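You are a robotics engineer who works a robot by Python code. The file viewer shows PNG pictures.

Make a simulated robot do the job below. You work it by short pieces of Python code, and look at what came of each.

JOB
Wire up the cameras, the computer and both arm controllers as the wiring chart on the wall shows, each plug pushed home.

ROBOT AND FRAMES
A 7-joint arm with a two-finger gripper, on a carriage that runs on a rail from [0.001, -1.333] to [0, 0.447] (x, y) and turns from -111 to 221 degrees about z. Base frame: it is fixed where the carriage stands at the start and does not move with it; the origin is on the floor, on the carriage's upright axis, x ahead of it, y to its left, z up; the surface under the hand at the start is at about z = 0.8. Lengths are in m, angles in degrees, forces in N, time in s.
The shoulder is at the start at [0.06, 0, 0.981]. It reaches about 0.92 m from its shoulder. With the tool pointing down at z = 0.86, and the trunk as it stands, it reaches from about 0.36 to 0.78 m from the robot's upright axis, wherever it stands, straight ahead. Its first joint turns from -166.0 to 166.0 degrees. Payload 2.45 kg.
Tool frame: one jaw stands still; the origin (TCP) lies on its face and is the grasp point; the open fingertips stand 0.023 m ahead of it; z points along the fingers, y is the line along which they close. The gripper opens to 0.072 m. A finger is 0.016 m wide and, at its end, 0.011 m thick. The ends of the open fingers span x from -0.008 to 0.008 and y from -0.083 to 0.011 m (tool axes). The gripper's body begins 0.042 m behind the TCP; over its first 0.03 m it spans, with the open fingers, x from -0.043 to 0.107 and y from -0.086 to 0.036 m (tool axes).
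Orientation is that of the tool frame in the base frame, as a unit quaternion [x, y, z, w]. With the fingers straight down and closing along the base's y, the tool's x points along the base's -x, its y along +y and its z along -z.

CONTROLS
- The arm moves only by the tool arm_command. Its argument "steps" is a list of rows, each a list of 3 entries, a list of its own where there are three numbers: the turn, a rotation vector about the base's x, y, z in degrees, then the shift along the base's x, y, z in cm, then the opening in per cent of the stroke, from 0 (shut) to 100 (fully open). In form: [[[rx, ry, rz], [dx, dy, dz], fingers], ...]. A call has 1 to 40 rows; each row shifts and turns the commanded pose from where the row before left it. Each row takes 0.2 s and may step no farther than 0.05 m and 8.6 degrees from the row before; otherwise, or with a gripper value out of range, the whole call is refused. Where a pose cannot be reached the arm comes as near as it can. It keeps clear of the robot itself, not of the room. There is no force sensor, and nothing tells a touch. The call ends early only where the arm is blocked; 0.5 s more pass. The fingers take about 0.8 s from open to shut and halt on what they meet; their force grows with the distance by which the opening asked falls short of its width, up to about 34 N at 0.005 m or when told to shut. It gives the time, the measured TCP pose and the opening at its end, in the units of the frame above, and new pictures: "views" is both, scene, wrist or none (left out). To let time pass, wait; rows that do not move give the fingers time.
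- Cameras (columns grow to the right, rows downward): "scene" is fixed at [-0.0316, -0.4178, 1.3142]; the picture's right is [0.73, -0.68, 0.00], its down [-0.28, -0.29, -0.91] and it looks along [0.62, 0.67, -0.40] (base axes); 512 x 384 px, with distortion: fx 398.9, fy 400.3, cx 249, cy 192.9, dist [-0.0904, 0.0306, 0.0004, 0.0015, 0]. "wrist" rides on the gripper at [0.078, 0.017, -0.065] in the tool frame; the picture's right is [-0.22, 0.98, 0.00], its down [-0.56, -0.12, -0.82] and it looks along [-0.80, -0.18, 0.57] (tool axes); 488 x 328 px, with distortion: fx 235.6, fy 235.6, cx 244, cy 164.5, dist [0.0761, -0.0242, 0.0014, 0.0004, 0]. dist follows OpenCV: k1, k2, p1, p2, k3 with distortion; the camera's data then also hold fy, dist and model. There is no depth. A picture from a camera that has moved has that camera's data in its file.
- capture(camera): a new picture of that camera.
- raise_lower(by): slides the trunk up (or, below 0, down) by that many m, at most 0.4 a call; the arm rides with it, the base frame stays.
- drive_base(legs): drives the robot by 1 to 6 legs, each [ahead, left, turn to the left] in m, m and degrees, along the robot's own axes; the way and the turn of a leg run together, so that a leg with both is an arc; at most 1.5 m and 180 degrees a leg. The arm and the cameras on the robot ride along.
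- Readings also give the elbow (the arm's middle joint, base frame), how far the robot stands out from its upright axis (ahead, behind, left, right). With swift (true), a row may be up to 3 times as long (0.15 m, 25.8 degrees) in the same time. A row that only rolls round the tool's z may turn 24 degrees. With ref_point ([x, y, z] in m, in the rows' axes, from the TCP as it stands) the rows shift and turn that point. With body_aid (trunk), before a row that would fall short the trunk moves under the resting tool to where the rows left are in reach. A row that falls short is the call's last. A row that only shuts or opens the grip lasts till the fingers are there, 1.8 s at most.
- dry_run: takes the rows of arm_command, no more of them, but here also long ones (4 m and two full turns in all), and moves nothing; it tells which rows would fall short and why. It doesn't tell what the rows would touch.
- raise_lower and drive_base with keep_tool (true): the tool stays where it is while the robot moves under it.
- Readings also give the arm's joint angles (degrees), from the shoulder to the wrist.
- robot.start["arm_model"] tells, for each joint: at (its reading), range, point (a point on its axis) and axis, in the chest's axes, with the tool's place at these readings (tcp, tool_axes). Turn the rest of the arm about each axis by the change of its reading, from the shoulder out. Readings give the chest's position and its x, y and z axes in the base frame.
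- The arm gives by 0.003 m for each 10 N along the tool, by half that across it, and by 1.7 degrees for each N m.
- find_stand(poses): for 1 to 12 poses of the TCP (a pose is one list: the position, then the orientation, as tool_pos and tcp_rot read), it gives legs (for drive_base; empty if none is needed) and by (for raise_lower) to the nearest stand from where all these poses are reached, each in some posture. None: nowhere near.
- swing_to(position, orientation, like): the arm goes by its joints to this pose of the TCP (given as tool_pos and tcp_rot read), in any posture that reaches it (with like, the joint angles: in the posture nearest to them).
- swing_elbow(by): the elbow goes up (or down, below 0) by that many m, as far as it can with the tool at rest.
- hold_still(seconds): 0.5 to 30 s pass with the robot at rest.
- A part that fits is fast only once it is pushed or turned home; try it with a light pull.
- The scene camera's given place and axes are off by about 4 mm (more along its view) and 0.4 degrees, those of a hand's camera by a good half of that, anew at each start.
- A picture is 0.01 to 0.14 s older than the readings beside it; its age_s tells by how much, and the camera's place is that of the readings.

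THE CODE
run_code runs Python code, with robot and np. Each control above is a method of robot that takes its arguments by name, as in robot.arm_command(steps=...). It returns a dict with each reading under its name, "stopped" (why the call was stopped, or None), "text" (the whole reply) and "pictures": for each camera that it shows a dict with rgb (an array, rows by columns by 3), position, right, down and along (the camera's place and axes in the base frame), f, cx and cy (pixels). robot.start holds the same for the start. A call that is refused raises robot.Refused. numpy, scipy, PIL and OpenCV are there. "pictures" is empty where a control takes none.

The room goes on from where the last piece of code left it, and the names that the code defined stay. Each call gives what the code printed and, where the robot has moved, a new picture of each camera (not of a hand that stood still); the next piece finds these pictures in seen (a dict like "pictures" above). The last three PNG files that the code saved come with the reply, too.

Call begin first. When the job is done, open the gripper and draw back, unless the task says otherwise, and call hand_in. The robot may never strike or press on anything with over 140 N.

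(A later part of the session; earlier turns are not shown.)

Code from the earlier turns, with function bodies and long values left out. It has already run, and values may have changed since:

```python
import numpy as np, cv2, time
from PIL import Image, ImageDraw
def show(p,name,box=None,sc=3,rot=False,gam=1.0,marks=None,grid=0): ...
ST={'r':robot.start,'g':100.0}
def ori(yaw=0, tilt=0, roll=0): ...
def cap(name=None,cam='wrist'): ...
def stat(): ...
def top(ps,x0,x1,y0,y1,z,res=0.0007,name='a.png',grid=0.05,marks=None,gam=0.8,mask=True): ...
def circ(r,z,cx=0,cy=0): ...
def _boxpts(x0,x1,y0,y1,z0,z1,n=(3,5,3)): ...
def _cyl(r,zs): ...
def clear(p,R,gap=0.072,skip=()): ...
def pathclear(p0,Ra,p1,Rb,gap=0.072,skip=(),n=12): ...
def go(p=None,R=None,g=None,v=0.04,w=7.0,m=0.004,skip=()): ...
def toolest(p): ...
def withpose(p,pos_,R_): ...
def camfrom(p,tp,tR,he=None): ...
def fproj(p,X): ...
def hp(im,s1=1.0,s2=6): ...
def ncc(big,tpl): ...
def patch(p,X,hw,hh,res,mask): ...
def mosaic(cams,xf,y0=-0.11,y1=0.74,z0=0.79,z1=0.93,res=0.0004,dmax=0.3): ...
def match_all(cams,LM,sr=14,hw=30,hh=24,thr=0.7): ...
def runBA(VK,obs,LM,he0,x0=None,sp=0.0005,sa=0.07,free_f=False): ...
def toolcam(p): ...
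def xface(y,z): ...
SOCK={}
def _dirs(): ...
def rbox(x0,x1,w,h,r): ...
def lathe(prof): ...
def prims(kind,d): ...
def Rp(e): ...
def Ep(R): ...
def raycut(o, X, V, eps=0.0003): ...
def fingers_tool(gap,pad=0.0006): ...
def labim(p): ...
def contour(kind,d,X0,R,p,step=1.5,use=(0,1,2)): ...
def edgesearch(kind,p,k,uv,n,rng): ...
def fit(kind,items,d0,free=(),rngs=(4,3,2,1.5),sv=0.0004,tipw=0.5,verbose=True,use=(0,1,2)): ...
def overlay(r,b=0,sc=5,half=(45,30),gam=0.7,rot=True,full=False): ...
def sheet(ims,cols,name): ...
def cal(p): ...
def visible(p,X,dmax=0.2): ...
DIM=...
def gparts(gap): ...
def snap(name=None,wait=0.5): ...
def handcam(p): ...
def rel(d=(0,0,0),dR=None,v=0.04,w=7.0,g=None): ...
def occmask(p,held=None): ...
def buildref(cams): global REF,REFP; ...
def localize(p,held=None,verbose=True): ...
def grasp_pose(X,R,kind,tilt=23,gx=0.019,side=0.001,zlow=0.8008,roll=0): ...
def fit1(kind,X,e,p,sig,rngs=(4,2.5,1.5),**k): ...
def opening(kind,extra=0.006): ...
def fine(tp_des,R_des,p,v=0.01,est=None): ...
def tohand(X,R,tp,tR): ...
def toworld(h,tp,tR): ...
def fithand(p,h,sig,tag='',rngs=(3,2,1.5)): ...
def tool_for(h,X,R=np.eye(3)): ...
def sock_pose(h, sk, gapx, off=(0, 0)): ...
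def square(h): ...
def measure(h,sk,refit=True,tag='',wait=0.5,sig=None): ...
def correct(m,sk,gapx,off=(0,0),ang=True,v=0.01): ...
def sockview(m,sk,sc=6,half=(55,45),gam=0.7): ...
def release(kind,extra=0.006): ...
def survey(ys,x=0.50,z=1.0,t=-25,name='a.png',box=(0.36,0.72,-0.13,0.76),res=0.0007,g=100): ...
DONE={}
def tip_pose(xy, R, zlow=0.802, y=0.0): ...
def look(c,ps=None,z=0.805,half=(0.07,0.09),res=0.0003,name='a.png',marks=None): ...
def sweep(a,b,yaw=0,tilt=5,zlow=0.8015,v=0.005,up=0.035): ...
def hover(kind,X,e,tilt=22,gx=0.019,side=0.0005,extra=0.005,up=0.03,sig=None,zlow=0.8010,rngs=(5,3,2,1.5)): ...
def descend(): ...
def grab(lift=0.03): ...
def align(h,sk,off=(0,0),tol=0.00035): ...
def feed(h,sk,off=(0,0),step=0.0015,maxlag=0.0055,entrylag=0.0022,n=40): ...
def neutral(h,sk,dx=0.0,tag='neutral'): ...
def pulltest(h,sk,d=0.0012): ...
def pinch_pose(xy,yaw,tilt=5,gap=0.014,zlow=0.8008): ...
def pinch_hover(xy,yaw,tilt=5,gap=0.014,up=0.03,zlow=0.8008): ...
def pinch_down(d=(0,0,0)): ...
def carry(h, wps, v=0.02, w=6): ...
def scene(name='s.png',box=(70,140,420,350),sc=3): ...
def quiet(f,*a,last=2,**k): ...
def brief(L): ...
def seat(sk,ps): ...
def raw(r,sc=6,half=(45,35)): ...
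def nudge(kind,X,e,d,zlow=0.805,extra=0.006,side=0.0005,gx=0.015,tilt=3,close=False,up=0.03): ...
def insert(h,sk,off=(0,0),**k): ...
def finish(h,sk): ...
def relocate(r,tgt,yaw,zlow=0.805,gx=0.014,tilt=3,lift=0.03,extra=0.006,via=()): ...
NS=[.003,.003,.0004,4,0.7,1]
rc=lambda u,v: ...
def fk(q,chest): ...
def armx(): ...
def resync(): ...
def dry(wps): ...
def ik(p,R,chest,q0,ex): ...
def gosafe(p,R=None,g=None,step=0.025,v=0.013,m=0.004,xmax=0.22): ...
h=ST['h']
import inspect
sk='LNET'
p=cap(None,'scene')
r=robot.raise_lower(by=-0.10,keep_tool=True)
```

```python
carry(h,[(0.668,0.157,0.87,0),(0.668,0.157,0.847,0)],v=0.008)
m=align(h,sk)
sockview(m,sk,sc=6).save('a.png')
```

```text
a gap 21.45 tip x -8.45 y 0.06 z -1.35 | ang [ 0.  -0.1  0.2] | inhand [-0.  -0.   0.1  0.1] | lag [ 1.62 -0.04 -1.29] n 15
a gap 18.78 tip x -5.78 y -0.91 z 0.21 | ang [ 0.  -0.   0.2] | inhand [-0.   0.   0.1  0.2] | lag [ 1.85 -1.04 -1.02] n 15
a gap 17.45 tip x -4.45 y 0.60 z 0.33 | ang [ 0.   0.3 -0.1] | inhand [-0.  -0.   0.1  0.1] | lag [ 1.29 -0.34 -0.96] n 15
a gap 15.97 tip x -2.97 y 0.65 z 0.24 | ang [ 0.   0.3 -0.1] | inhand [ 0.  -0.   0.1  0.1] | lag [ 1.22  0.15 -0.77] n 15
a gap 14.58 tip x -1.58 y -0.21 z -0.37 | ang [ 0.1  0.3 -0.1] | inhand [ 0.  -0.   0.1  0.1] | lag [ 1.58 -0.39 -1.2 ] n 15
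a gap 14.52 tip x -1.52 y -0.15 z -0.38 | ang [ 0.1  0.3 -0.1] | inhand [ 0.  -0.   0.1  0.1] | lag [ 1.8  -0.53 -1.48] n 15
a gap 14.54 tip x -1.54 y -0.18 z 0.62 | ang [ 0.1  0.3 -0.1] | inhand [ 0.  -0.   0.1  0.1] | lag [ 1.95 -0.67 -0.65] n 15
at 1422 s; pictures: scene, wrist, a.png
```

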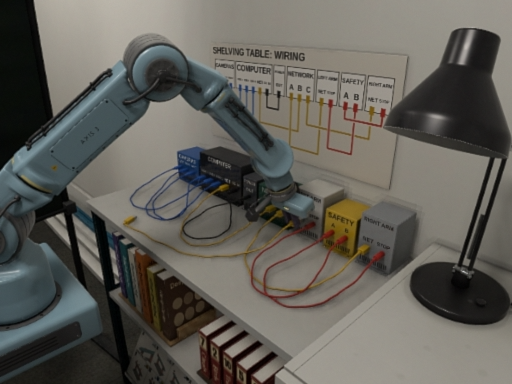

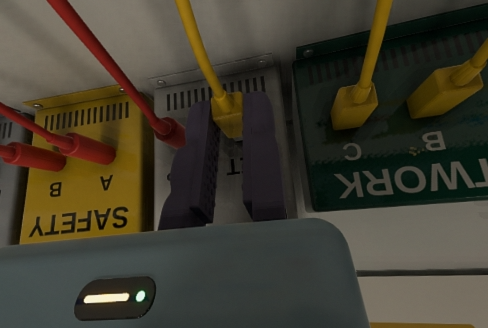

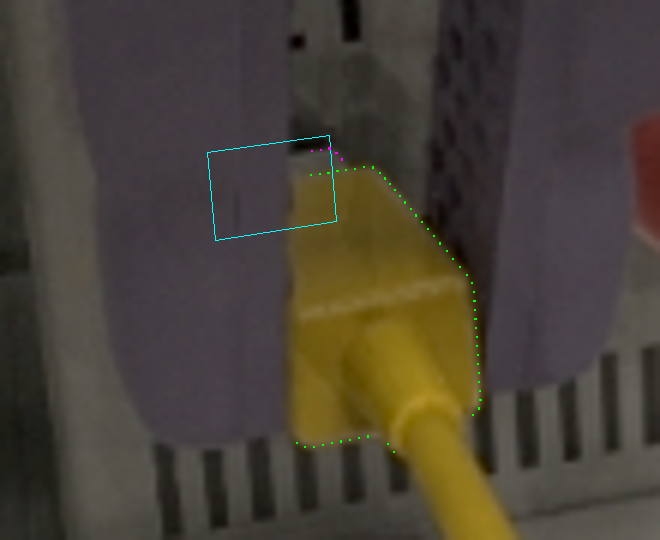

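```python
rel([0,0.0001,-0.0003]);m=measure(h,sk,tag='a')
r=quiet(feed,h,sk,(0,0),last=1);brief(ST['out']);print('=>',r)
if r=='home': ok=finish(h,sk)
sockview(ST['m'],sk,sc=6).save('a.png')
```

```text
a gap 14.55 tip x -1.55 y -0.20 z -0.49 | ang [ 0.1  0.3 -0.1] | inhand [-0.  -0.   0.1  0.1] | lag [ 1.94 -0.79 -1.45] n 14
f gap 1.34 tip x 11.66 y 0.04 z 0.73 | ang [-0.2 -0.7  0.1] | inhand [0.  0.  0.  0.1] | lag [-4.04 -0.7  -0.53] n 13
f g13.13(-0.16,0.42)L-0.2 f g11.77(0.16,0.75)L-0.1 f g11.08(0.16,0.73)L0.7 f g8.96(0.20,0.76)L0.1 f g7.66(0.25,0.84)L1.6 f g6.38(0.22,0.83)L3.3 f g3.13(0.09,0.78)L3.0 f g2.24(0.06,0.76)L3.7 f g1.38(0.09,0.74)L4.2 f g1.34(0.04,0.73)L5.7
=> stuck
at 1433 s; pictures: scene, wrist, a.png
```

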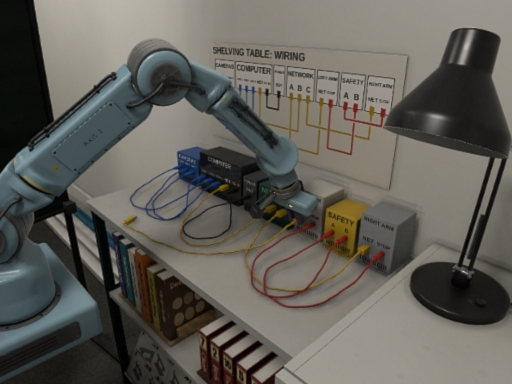

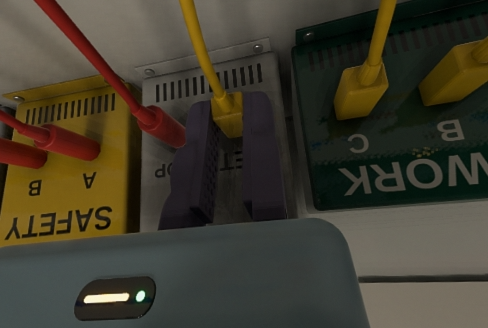

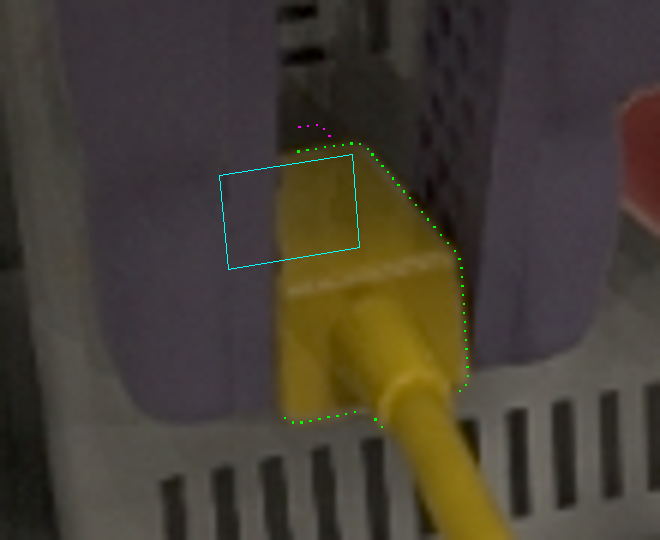

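```python
ok=finish(h,sk);print(ok)
```

```text
firm gap 1.27 tip x 11.73 y 0.05 z 0.71 | ang [-0.3 -0.9  0.2] | inhand [0.  0.  0.1 0. ] | lag [-5.41 -0.64 -0.44] n 12
neutral gap 1.34 tip x 11.66 y 0.09 z 0.76 | ang [-0.1 -0.1 -0. ] | inhand [ 0.  -0.   0.1  0.1] | lag [ 1.12 -0.46 -1.15] n 18
ne g1.28(0.06,0.79)L0.3 pu g1.35(0.06,0.80)L-0.8 pr g1.31(0.08,0.79)L2.3 ne g1.34(0.09,0.76)L0.5
pull ok True
True
at 1438 s; pictures: scene, wrist
```

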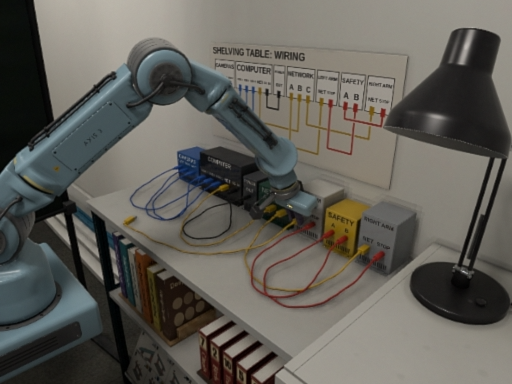

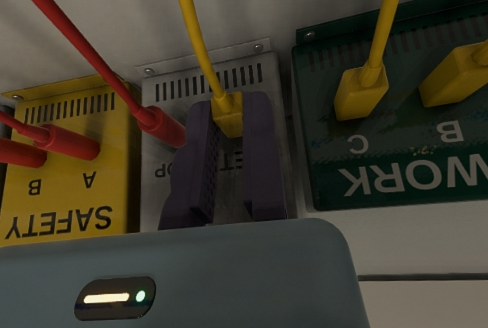

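```python
release('N',0.005);DONE[sk]=round(ST['m']['gapx']*1e3,2)
go([0.58,0.17,0.95],v=0.025)
go([0.42,0.46,0.95],ori(0,-25),g=60)
go([0.41,0.48,0.90],ori(0,-25));p=snap()
look((0.41,0.54),half=(0.07,0.09),res=0.0002,z=0.806)
print(DONE)
```

```text
{'RNET': 'Y1R', 'WRIST': 'B1C', 'USB1': 'B1A', 'USB3': 'B2A', 'RIGHT': 'B2C', 'USB2': 'B3A', 'LEFT': 'B3C', 'RSTOP': 'R1R', 'SA': 'R1L', 'SB': 'R2R', 'LSTOP': 'R2L', 'DC': 'KL', 'OUT': 'KR', 'B': 'Y2R', 'CNET': 'Y2L', 'C': 'Y1L', 'LNET': np.float64(1.34)}
at 1446 s; pictures: scene, wrist, a.png
```

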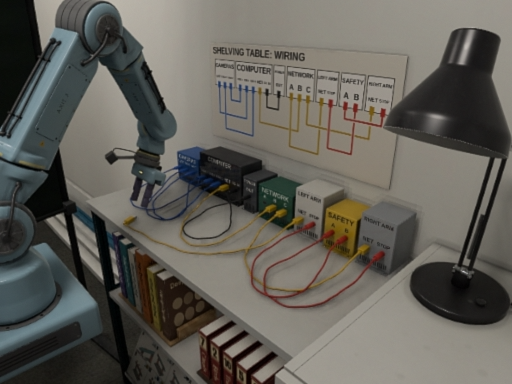

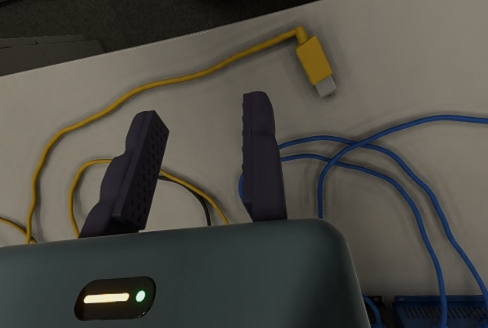

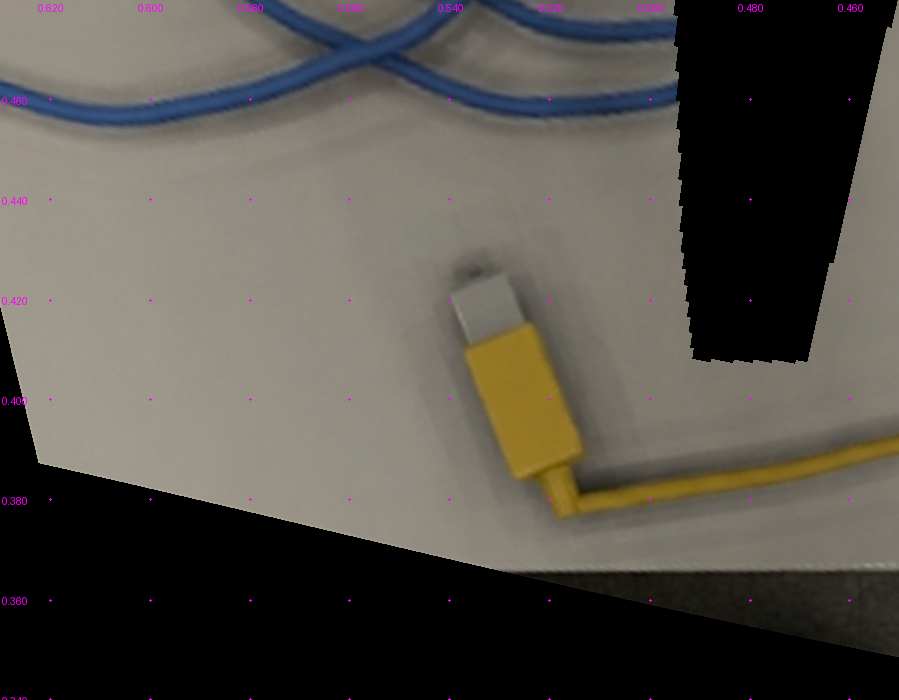

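```python
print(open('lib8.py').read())
p1=cal(p)
go([0.43,0.53,0.88],ori(0,-5),g=80);p2=cal(snap())
go([0.44,0.50,0.88],ori(-40,0),g=80);p3=cal(snap())
ims=[]
for q in (p1,p2,p3):
    u=fproj(q,np.array([0.402,0.526,0.806]));b=[int(u[0])-50,int(u[1])-50,int(u[0])+50,int(u[1])+50]
    ims.append(show(q,None,box=b,sc=4,gam=0.7))
sheet(ims,3,'a.png')
```

```text
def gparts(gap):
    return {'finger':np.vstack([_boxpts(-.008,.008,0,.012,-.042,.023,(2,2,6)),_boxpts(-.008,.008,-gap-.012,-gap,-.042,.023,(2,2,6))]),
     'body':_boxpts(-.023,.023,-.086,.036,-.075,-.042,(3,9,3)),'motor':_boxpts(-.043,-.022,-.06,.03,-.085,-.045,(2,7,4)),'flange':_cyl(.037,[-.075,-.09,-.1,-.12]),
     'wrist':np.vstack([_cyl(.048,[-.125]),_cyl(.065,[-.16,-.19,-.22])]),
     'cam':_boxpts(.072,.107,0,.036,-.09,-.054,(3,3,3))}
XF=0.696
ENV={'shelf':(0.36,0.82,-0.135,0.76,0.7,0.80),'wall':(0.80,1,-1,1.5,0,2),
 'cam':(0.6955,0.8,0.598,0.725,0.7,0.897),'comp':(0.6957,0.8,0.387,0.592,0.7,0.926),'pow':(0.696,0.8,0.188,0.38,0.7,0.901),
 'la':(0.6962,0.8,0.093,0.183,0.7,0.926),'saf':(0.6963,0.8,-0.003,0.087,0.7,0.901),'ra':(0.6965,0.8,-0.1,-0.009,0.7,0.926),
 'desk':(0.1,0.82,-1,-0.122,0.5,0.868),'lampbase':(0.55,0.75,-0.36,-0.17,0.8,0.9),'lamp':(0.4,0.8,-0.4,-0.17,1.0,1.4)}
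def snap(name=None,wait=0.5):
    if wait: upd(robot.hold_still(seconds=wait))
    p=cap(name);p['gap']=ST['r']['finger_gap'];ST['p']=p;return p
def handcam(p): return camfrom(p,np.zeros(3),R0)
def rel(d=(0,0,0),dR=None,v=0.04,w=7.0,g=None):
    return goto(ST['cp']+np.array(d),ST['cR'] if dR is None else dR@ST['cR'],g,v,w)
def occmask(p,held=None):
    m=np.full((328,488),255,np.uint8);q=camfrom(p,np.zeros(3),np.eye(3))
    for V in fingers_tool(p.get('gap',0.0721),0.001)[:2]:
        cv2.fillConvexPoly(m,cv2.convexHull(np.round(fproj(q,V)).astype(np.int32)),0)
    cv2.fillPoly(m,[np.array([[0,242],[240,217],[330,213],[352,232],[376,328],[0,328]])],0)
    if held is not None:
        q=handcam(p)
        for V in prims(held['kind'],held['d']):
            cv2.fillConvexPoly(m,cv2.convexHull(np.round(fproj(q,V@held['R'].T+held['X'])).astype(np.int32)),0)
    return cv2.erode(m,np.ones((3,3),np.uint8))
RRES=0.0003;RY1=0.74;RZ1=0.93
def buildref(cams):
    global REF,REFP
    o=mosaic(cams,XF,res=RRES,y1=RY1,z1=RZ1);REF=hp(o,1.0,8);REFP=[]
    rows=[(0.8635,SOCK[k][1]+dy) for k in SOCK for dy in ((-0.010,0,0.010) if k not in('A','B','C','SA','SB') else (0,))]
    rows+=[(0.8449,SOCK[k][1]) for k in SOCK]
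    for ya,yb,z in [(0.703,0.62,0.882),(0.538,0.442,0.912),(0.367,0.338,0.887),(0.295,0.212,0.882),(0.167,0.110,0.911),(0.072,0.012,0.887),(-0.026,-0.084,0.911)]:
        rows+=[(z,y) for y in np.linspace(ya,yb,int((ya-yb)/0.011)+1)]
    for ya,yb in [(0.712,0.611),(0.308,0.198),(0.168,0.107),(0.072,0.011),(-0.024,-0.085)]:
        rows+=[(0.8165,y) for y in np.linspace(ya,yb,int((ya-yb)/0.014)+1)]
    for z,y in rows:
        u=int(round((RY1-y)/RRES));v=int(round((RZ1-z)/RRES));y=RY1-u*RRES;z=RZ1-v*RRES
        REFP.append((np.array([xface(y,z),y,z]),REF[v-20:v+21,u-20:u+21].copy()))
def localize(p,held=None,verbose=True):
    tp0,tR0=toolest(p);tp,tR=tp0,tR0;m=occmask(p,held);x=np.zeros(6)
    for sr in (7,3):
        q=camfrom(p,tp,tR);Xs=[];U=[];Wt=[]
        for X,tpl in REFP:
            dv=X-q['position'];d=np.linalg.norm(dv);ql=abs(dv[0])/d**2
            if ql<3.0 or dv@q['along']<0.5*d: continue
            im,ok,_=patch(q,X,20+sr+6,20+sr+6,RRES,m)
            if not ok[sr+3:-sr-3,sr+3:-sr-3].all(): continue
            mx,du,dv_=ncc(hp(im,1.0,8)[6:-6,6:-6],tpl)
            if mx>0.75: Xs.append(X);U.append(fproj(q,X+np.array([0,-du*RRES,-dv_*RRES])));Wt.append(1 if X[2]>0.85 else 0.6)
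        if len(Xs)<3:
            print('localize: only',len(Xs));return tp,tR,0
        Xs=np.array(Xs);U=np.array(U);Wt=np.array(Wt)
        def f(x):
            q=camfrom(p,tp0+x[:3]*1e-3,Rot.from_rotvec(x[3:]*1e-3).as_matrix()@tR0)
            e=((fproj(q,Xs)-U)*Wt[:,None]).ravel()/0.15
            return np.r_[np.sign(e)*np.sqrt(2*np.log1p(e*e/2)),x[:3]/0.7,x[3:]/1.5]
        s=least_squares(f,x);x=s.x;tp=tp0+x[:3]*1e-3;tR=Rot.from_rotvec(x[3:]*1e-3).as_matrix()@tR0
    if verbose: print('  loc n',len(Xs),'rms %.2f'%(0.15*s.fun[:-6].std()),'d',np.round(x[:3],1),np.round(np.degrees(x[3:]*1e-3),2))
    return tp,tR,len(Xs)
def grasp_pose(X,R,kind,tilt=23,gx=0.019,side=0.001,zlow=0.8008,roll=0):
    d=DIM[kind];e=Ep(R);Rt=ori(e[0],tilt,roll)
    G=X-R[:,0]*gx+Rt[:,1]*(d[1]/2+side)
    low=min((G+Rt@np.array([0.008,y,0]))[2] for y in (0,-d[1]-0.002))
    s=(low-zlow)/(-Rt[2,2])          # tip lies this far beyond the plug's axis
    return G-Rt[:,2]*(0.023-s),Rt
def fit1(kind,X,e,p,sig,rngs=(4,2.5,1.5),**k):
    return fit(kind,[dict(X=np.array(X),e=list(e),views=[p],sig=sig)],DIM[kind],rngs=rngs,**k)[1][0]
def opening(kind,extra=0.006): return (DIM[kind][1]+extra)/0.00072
at 1450 s; pictures: scene, wrist, a.png
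```

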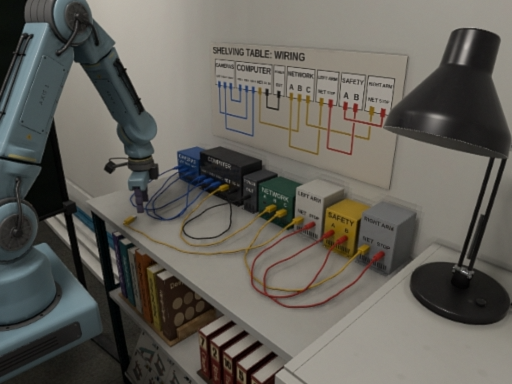

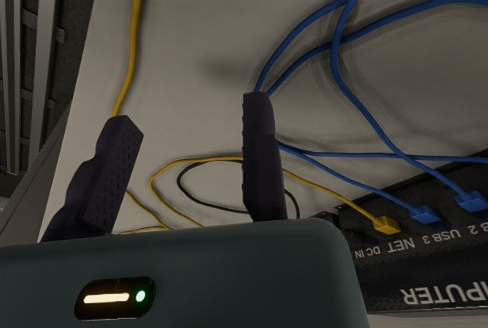

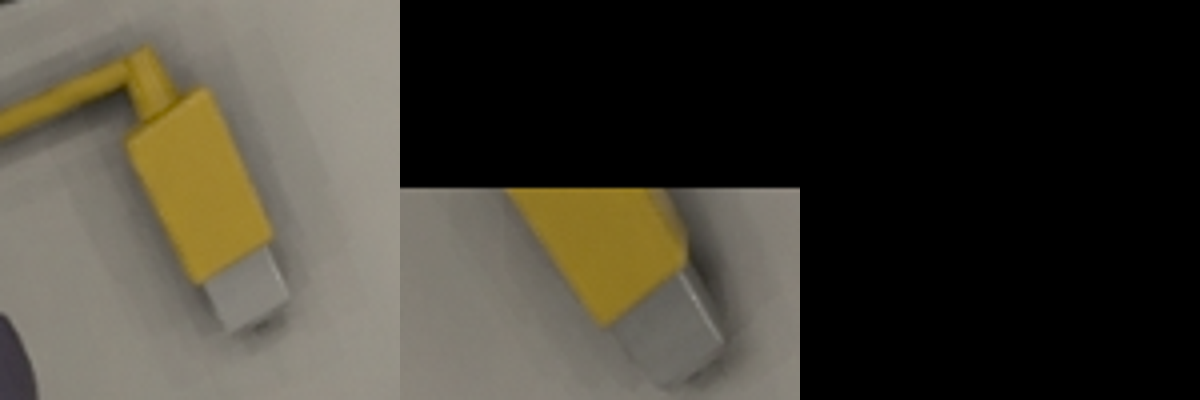

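```python
Pc=np.array([0.402,0.526,0.806])
def viewpose(Pc,yaw,tilt,dist=0.15,uv=(330,90)):
    R=ori(yaw,tilt);q=camfrom(p1,np.zeros(3),R)
    d=q['along']+q['right']*(uv[0]-244)/235.6+q['down']*(uv[1]-164.5)/235.6;d/=np.linalg.norm(d)
    return Pc-d*dist-q['position'],R
V=[]
for yaw,t in [(-50,0),(10,5),(50,0)]:
    tp,R=viewpose(Pc,yaw,t,0.16);print(tp,clear(tp,R)[:1])
    go(tp,R,g=80);V.append(cal(snap()))
ims=[]
for q in [p1]+V:
    u=fproj(q,Pc);b=[int(u[0])-50,int(u[1])-50,int(u[0])+50,int(u[1])+50]
    ims.append(show(q,None,box=b,sc=4,gam=0.7))
sheet(ims,2,'a.png');stat()
```

```text
[0.3478 0.5145 0.8607] [(0.0377, 'finger', 'shelf')]
[0.3802 0.4725 0.8582] [(0.0346, 'finger', 'shelf')]
[0.4227 0.4746 0.8607] [(0.0377, 'finger', 'shelf')]
t 1456.0 cmd [0.4227 0.4746 0.8607] y/t/r [50. -0.  0.] dev [ 1.  -1.5 -0.6] [-0.2  0.2 -0.1] gap 0.0576 q [3.2, 29.9, 27.1, 129.3, -38.2, 31.2, -9.8] chest [0.353 0.98 ]
at 1456 s; pictures: scene, wrist, a.png
```

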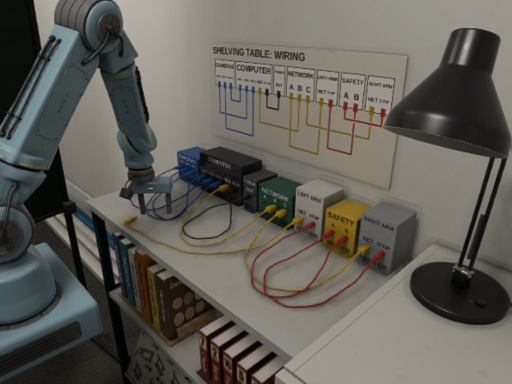

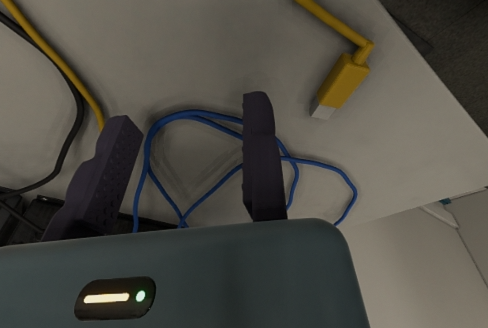

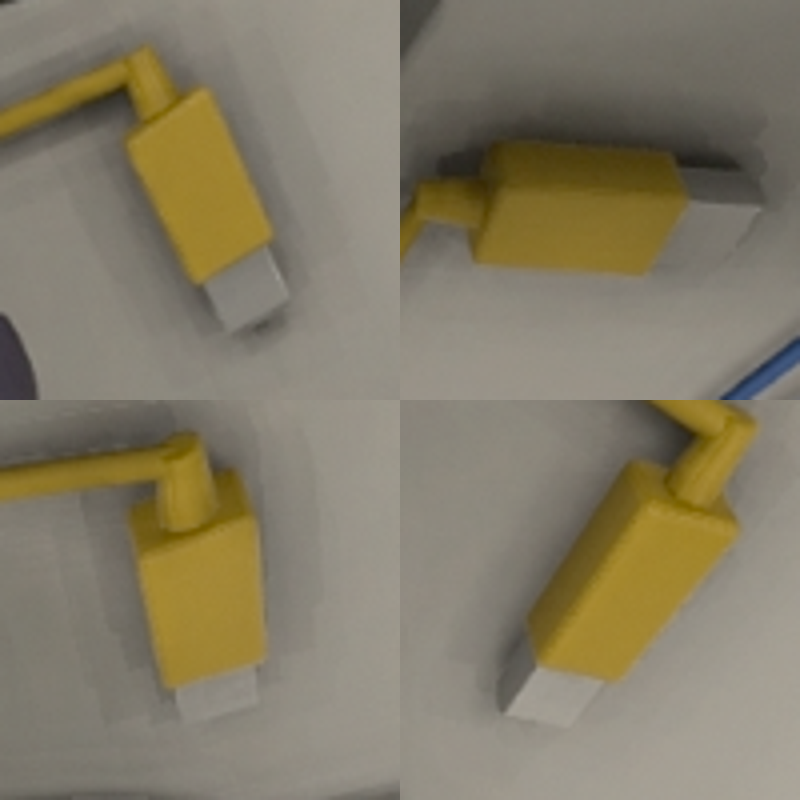

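```python
print(NS)
res=fit('N',[dict(X=np.array([0.412,0.5305,0.806]),e=[19,0,0],views=[p1]+V,sig=[.003,.003,.002,5,5,10])],DIM['N'],rngs=(6,4,2.5,1.5))
r=res[1][0];print(r['X'],r['e'],np.round(r['sh'],2))
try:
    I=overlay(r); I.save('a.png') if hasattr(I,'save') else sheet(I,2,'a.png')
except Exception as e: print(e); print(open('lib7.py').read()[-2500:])
```

```text
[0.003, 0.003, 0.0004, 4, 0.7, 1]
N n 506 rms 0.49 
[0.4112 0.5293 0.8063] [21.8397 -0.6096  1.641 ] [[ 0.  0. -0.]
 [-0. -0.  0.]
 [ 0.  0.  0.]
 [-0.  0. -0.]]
at 1456 s; pictures: a.png
```

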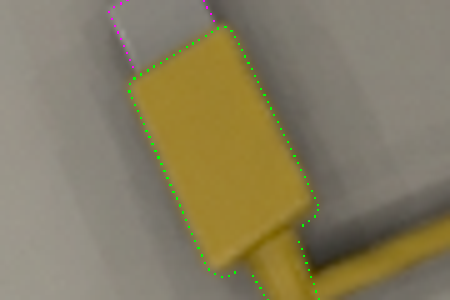

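```python
go([0.42,0.49,0.90])
r=hover('N',[0.4112,0.5293,0.806],[21.8,0,0],tilt=22,gx=0.0195,sig=NS)
overlay(r).save('a.png');stat()
```

```text
N n 98 rms 0.45 
  plug [0.4118 0.5304 0.8059] [21.1 -0.1 -0.5] dx [ 1.   0.8 -0.1 -0.7 -0.1 -0.5] clear (0.0556, 'body', 'shelf')
t 1460.8 cmd [0.3829 0.5265 0.8553] y/t/r [21.8 22.   0. ] dev [ 0.7 -0.2 -2.8] [ 0.1  0.1 -0. ] gap 0.0197 q [-53.4, 27.1, -28.0, 145.1, -34.7, -17.1, 52.7] chest [0.353 0.979]
at 1461 s; pictures: scene, wrist, a.png
```

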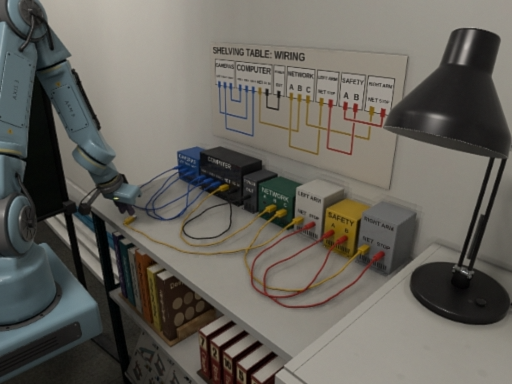

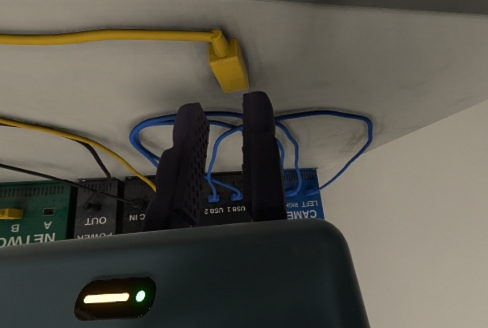

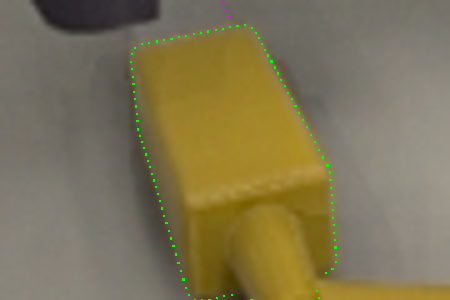

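```python
print(ST['r']['text'][:700])
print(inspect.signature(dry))
gp,gR=grasp_pose(r['X'],r['R'],'N',22,0.0195,0.0005,0.801)
print(gp)
print(dry([(gp,gR),(gp+[0,0,0.05],gR),(np.array([0.55,0.36,0.93]),ori(0,22)),(np.array([0.66,0.296,0.865]),ori(0,22))]))
```

```text
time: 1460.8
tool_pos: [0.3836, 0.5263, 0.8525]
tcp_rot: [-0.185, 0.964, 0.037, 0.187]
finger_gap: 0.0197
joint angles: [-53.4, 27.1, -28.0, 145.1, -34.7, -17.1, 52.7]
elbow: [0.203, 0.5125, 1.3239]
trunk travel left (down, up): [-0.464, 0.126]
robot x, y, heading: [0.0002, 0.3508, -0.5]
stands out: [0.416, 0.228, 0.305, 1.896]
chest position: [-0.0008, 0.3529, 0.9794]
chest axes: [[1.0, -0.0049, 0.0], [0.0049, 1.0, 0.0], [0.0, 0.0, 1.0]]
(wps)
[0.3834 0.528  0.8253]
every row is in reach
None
at 1461 s; pictures: scene, wrist
```

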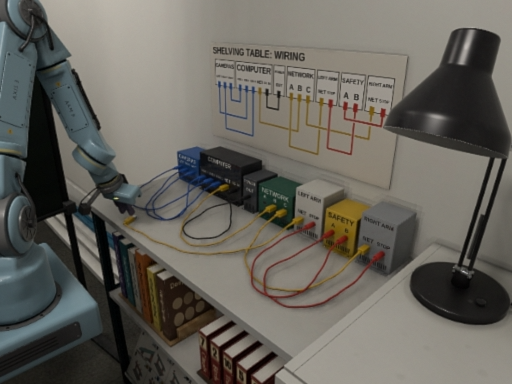

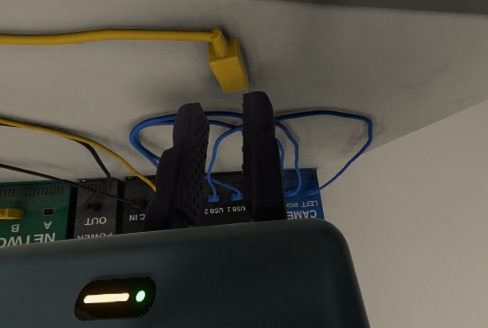

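```python
h1=descend();overlay(h1).save('a.png');stat()
```

```text
down err [ 1.1 -0.8  0.1]
  hand open X [ 17.01  -7.64 -28.05] e [  0.91 -21.98  -0.21] dx [-0.71 -0.19 -0.15  0.88  0.14  0.06] gap 0.0197
t 1464.0 cmd [0.3819 0.5284 0.8268] y/t/r [21.2 22.  -0.1] dev [ 2.8 -0.8 -1.4] [ 0.2  0.  -0. ] gap 0.0197 q [-55.7, 33.4, -30.5, 145.2, -30.2, -24.1, 54.1] chest [0.352 0.98 ]
at 1464 s; pictures: scene, wrist, a.png
```

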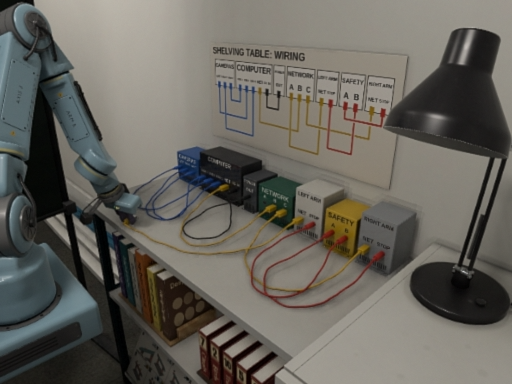

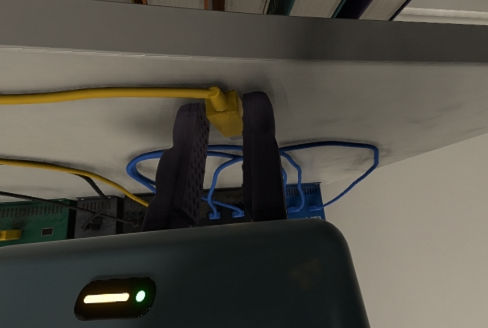

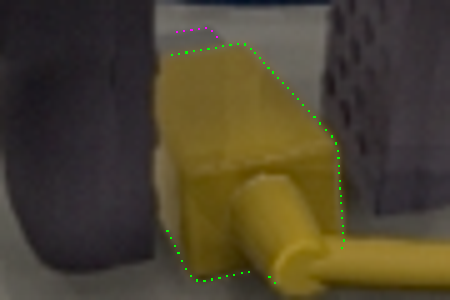

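```python
h2,h3=grab(0.04);h=ST['h'];overlay(h3).save('a.png');stat()
sk='A';print(clear(*sock_pose(h,sk,0),0.02)[:3])
```

```text
hand closed X [ 16.95  -5.86 -28.01] e [  0.03 -21.89   0.01] dx [-0.07 -0.11  0.02  0.03  0.09 -0.  ] gap 0.0134
  hand lifted X [ 16.95  -5.9  -28.03] e [ -0.   -22.2    0.01] dx [ 0.01 -0.05 -0.02 -0.   -0.31  0.01] gap 0.0134
t 1466.9 cmd [0.3819 0.5284 0.8668] y/t/r [21.2 22.  -0.1] dev [ 0.6  0.9 -1. ] [ 0.2  0.  -0. ] gap 0.0134 q [-52.9, 24.4, -26.5, 144.5, -37.6, -13.0, 54.1] chest [0.352 0.98 ]
[(0.0102, 'finger', 'pow'), (0.0215, 'motor', 'pow'), (0.0235, 'body', 'pow')]
at 1467 s; pictures: scene, wrist, a.png
```

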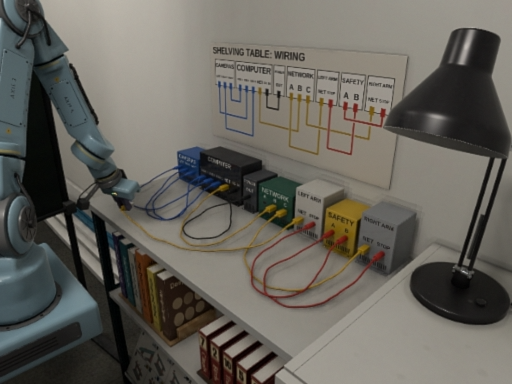

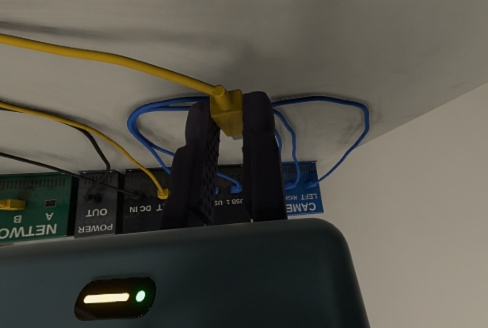

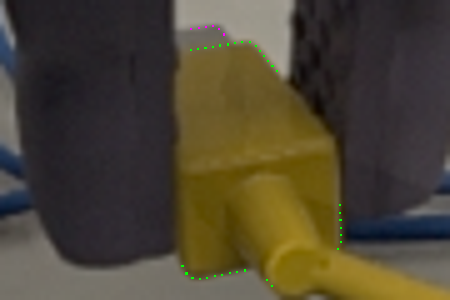

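```python
carry(h,[(0.44,0.51,0.91,21)],v=0.012);stat()
carry(h,[(0.51,0.45,0.93,15)],v=0.012);stat()
carry(h,[(0.58,0.36,0.93,8)],v=0.012);stat()
scene('s.png')
```

```text
t 1468.8 cmd [0.4133 0.5061 0.9295] y/t/r [21.  22.2  0. ] dev [ 1.4 -0.8 -1. ] [-0.   0.4  0.3] gap 0.0134 q [-7.7, 14.4, 18.5, 138.3, -46.0, 9.6, 43.2] chest [0.353 0.98 ]
t 1470.7 cmd [0.4831 0.4489 0.9495] y/t/r [15.  22.2  0. ] dev [ 1.7  0.7 -2.2] [0.  0.5 0.1] gap 0.0134 q [14.6, 18.7, 32.2, 128.7, -40.0, 18.7, 26.6] chest [0.354 0.98 ]
t 1473.1 cmd [0.5531 0.3622 0.9495] y/t/r [ 8.  22.2  0. ] dev [ 0.6 -1.1 -0. ] [0.2 0.4 0.2] gap 0.0134 q [25.6, 25.6, 32.7, 117.6, -37.7, 24.5, 15.0] chest [0.354 0.98 ]
at 1473 s; pictures: scene, wrist, s.png
```

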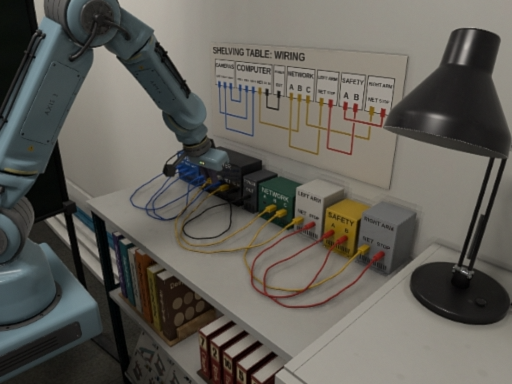

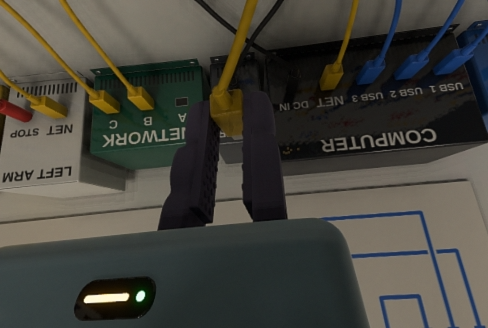

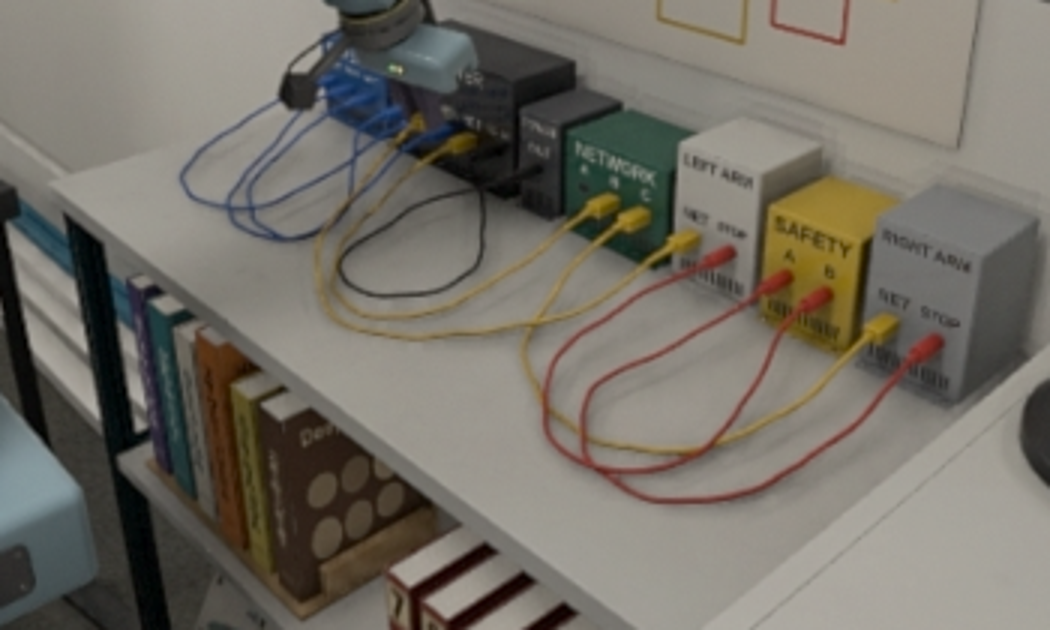

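```python
carry(h,[(0.655,0.295,0.90,0)],v=0.015)
carry(h,[(0.668,0.291,0.87,0),(0.668,0.291,0.847,0)],v=0.008)
m=align(h,sk)
sockview(m,sk,sc=6).save('a.png');stat()
```

```text
a gap 20.99 tip x -7.99 y 0.59 z -1.83 | ang [-0.1  0.1  0.1] | inhand [-0.1 -0.1  0.   0.3] | lag [ 2.22  0.69 -1.77] n 10
a gap 19.05 tip x -6.05 y -0.99 z -0.30 | ang [-0.1  0.1  0.1] | inhand [-0.1 -0.1  0.   0.4] | lag [ 2.15 -0.26 -2.15] n 10
a gap 17.01 tip x -4.01 y -0.18 z 0.61 | ang [-0.1  0.1  0.1] | inhand [-0.1 -0.1  0.   0.3] | lag [ 2.15 -0.47 -1.49] n 11
a gap 15.58 tip x -2.58 y -0.11 z 0.56 | ang [-0.1  0.1  0.1] | inhand [-0.1 -0.1  0.   0.3] | lag [ 2.36 -0.51 -1.12] n 11
a gap 14.81 tip x -1.81 y -0.82 z -0.49 | ang [-0.1  0.1  0.1] | inhand [-0.1 -0.1  0.   0.3] | lag [ 2.28 -1.29 -1.85] n 11
a gap 14.94 tip x -1.94 y 0.60 z 0.49 | ang [-0.1  0.1  0.1] | inhand [-0.1 -0.1  0.   0.3] | lag [ 2.12 -0.36 -1.25] n 11
a gap 14.91 tip x -1.91 y 0.62 z 0.46 | ang [-0.1  0.1  0.1] | inhand [-0.1 -0.1  0.   0.3] | lag [ 2.05  0.14 -0.93] n 11
t 1484.4 cmd [0.653  0.2975 0.8658] y/t/r [ 0.1 22.1 -0.1] dev [ 2.3 -0.6 -0.8] [ 0.2  0.2 -0.2] gap 0.0134 q [20.4, 43.1, 21.8, 99.9, -42.2, 23.6, 19.0] chest [0.354 0.981]
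at 1484 s; pictures: scene, wrist, a.png
```

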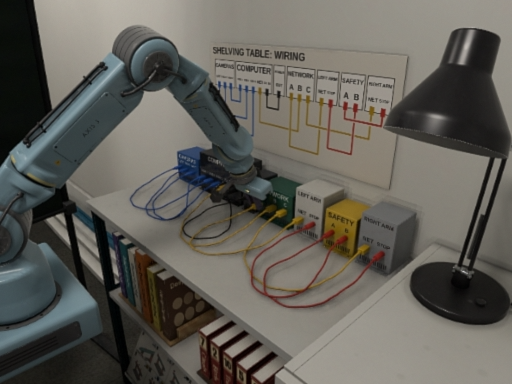

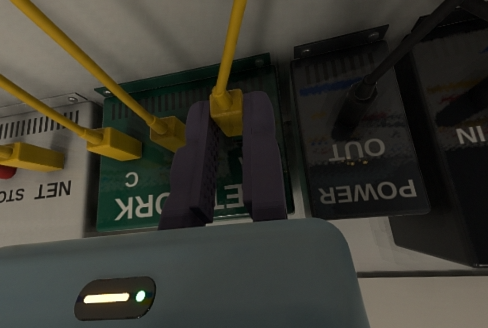

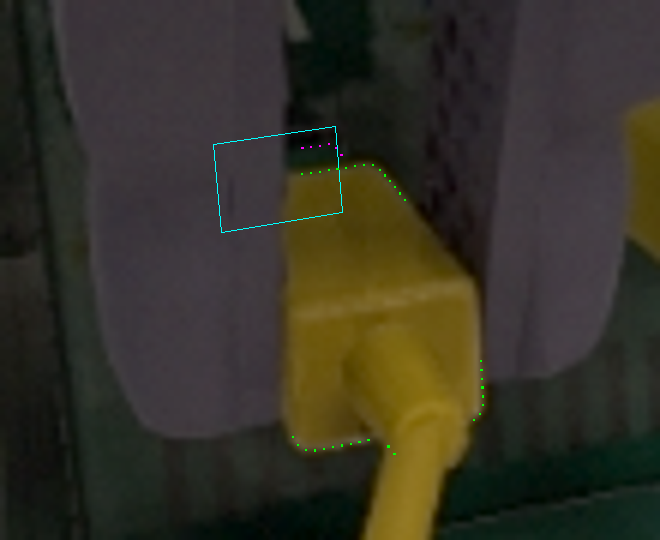

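```python
rel([0,-0.0005,-0.0002]);m=measure(h,sk,tag='a')
r=quiet(feed,h,sk,(0,0),last=1);brief(ST['out']);print('=>',r)
if r=='home': ok=finish(h,sk)
sockview(ST['m'],sk,sc=6).save('a.png')
```

```text
a gap 14.35 tip x -1.35 y -0.40 z -0.15 | ang [-0.1  0.1  0.1] | inhand [-0.1 -0.1  0.   0.3] | lag [ 2.6  -0.36 -1.39] n 11
f gap 0.41 tip x 12.59 y -0.31 z 0.17 | ang [-0.2 -0.5  0.1] | inhand [-0.1 -0.1 -0.   0.3] | lag [-2.72 -0.39 -1.09] n 9
f g13.70(0.32,-0.22)L0.4 f g12.25(-0.24,0.42)L0.5 f g11.06(-0.23,0.24)L0.8 f g10.02(-0.23,0.23)L1.2 f g9.08(-0.05,0.23)L1.7 f g7.06(-0.17,0.26)L1.2 f g5.77(-0.16,0.24)L2.8 f g5.00(-0.24,0.22)L3.5 f g3.08(-0.29,0.22)L3.2 f g1.89(-0.27,0.22)L3.5 f g0.62(-0.28,0.20)L3.7 f g0.41(-0.31,0.17)L4.9
=> home
firm gap 0.35 tip x 12.64 y -0.30 z 0.15 | ang [-0.3 -0.7  0.2] | inhand [-0.1 -0.1 -0.   0.3] | lag [-4.09 -0.37 -0.97] n 10
neutral gap 0.38 tip x 12.62 y -0.27 z 0.19 | ang [0.1 0.  0.2] | inhand [-0.1 -0.  -0.   0.3] | lag [ 1.61 -0.65 -1.66] n 10
ne g0.33(-0.28,0.24)L0.2 pu g0.31(-0.26,0.23)L-0.9 pr g0.33(-0.27,0.19)L2.1 ne g0.38(-0.27,0.19)L0.6
pull ok True
at 1503 s; pictures: scene, wrist, a.png
```

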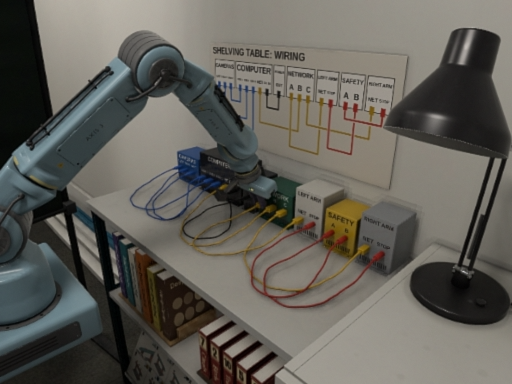

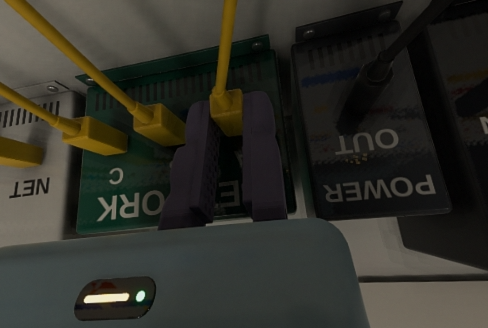

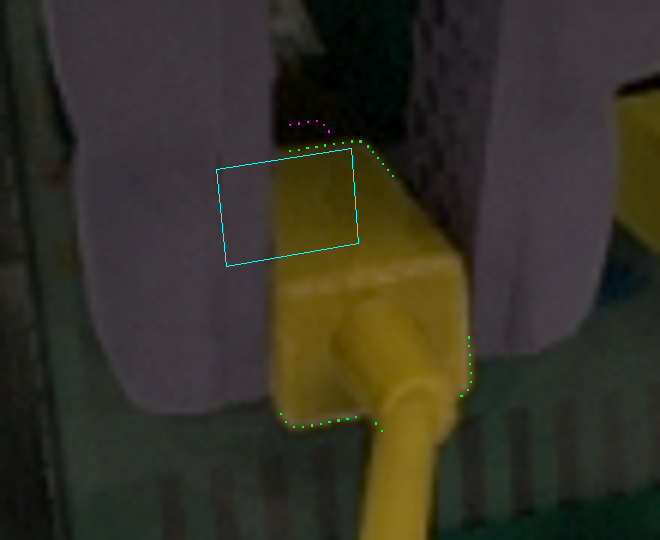

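```python
release('N',0.005);DONE[sk]='Y3b'
go([0.58,0.30,0.96],v=0.025)
I=survey([0.6,0.45,0.3,0.15,0.02],x=0.52,z=1.0)
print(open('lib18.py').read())
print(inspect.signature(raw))
```

```text
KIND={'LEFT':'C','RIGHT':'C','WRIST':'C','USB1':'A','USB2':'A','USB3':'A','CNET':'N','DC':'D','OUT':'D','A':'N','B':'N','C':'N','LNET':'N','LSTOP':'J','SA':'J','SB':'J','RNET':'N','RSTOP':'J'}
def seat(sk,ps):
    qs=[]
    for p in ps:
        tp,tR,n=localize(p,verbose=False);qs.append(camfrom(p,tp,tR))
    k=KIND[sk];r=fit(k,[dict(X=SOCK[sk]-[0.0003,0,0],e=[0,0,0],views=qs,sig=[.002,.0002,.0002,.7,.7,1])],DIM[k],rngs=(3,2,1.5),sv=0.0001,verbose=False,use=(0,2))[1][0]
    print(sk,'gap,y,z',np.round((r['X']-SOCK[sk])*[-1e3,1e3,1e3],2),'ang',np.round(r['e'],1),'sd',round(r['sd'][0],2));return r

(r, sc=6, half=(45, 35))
at 1514 s; pictures: scene, wrist, a.png
```

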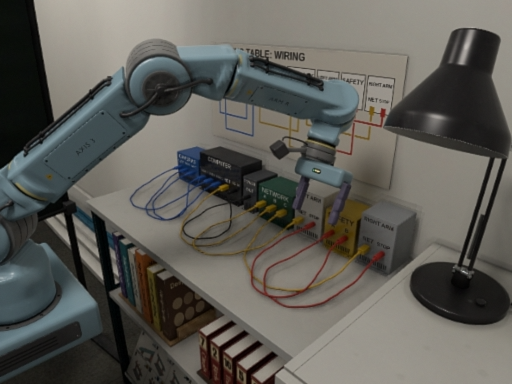

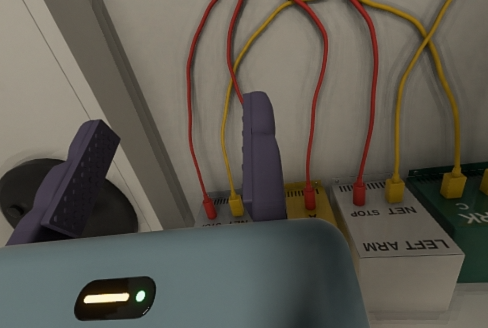

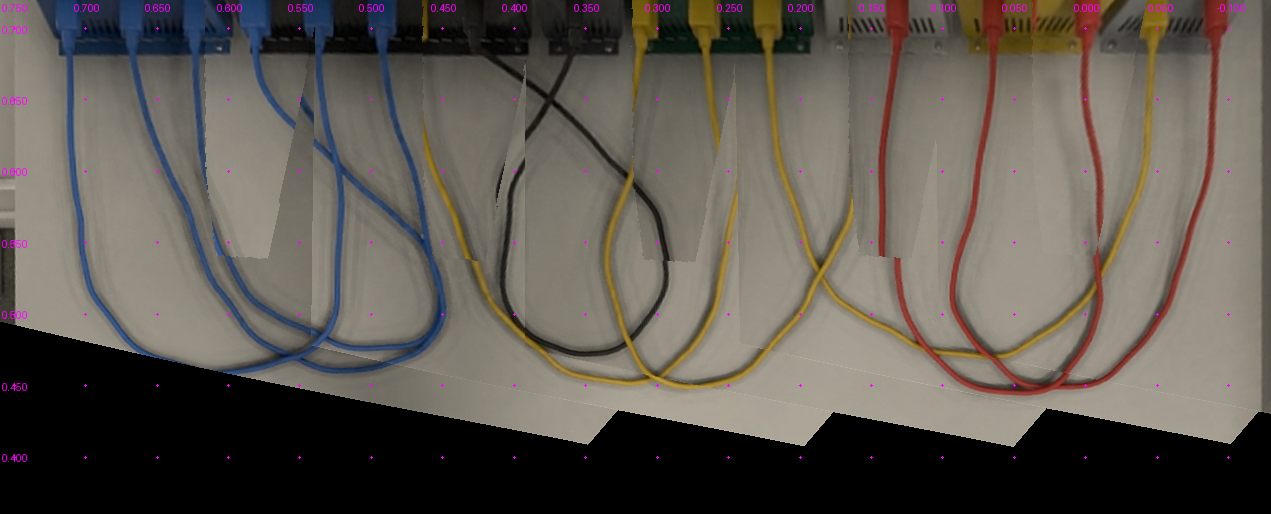

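```python
go([0.58,0.30,0.98],ori(0,-10),g=30)
go([0.60,0.55,0.98],ori(-85,-10),g=30)
SV={}
def side(sk,dy=0.012,t=-10,z=0.893):
    y=SOCK[sk][1]+dy
    go([0.642,y,max(0.93,z)],ori(-85,t),v=0.03);go([0.642,y,z],ori(-85,t),v=0.02);p=snap()
    r=seat(sk,[p]);SV[sk]=(r,p)
    go([0.642,y,max(0.93,z)],ori(-85,t),v=0.02)
    I=raw(r);ImageDraw.Draw(I).text((4,4),sk,fill=(255,255,255));return I
ims=[side(k) for k in ['LEFT','RIGHT','WRIST','USB1','USB2','USB3']]
sheet(ims,3,'a.png');stat()
```

```text
localize: only 0
LEFT gap,y,z [ 0.63 -0.37  0.21] ang [ 0.5 -0.2 -0.1] sd 0.18
RIGHT gap,y,z [ 0.01  0.1  -0.06] ang [-0.1  0.2 -0.1] sd 0.18
WRIST gap,y,z [-0.08  0.09 -0.06] ang [-0.2  0.2 -0. ] sd 0.2
localize: only 0
USB1 gap,y,z [ 1.68 -0.25  0.12] ang [ 0.4 -0.1 -0. ] sd 0.15
localize: only 1
USB2 gap,y,z [ 0.59 -0.36  0.18] ang [ 0.5 -0.1  0. ] sd 0.15
USB3 gap,y,z [-0.07  0.05 -0.02] ang [ 0.1 -0.  -0.1] sd 0.17
t 1537.7 cmd [0.642  0.5012 0.93  ] y/t/r [-85. -10.  -0.] dev [ 3.1 -1.5  0.4] [-0.  -0.2 -0.1] gap 0.0218 q [-0.6, 44.1, 18.7, 80.0, -21.4, 65.4, 83.2] chest [0.354 0.98 ]
at 1538 s; pictures: scene, wrist, a.png
```

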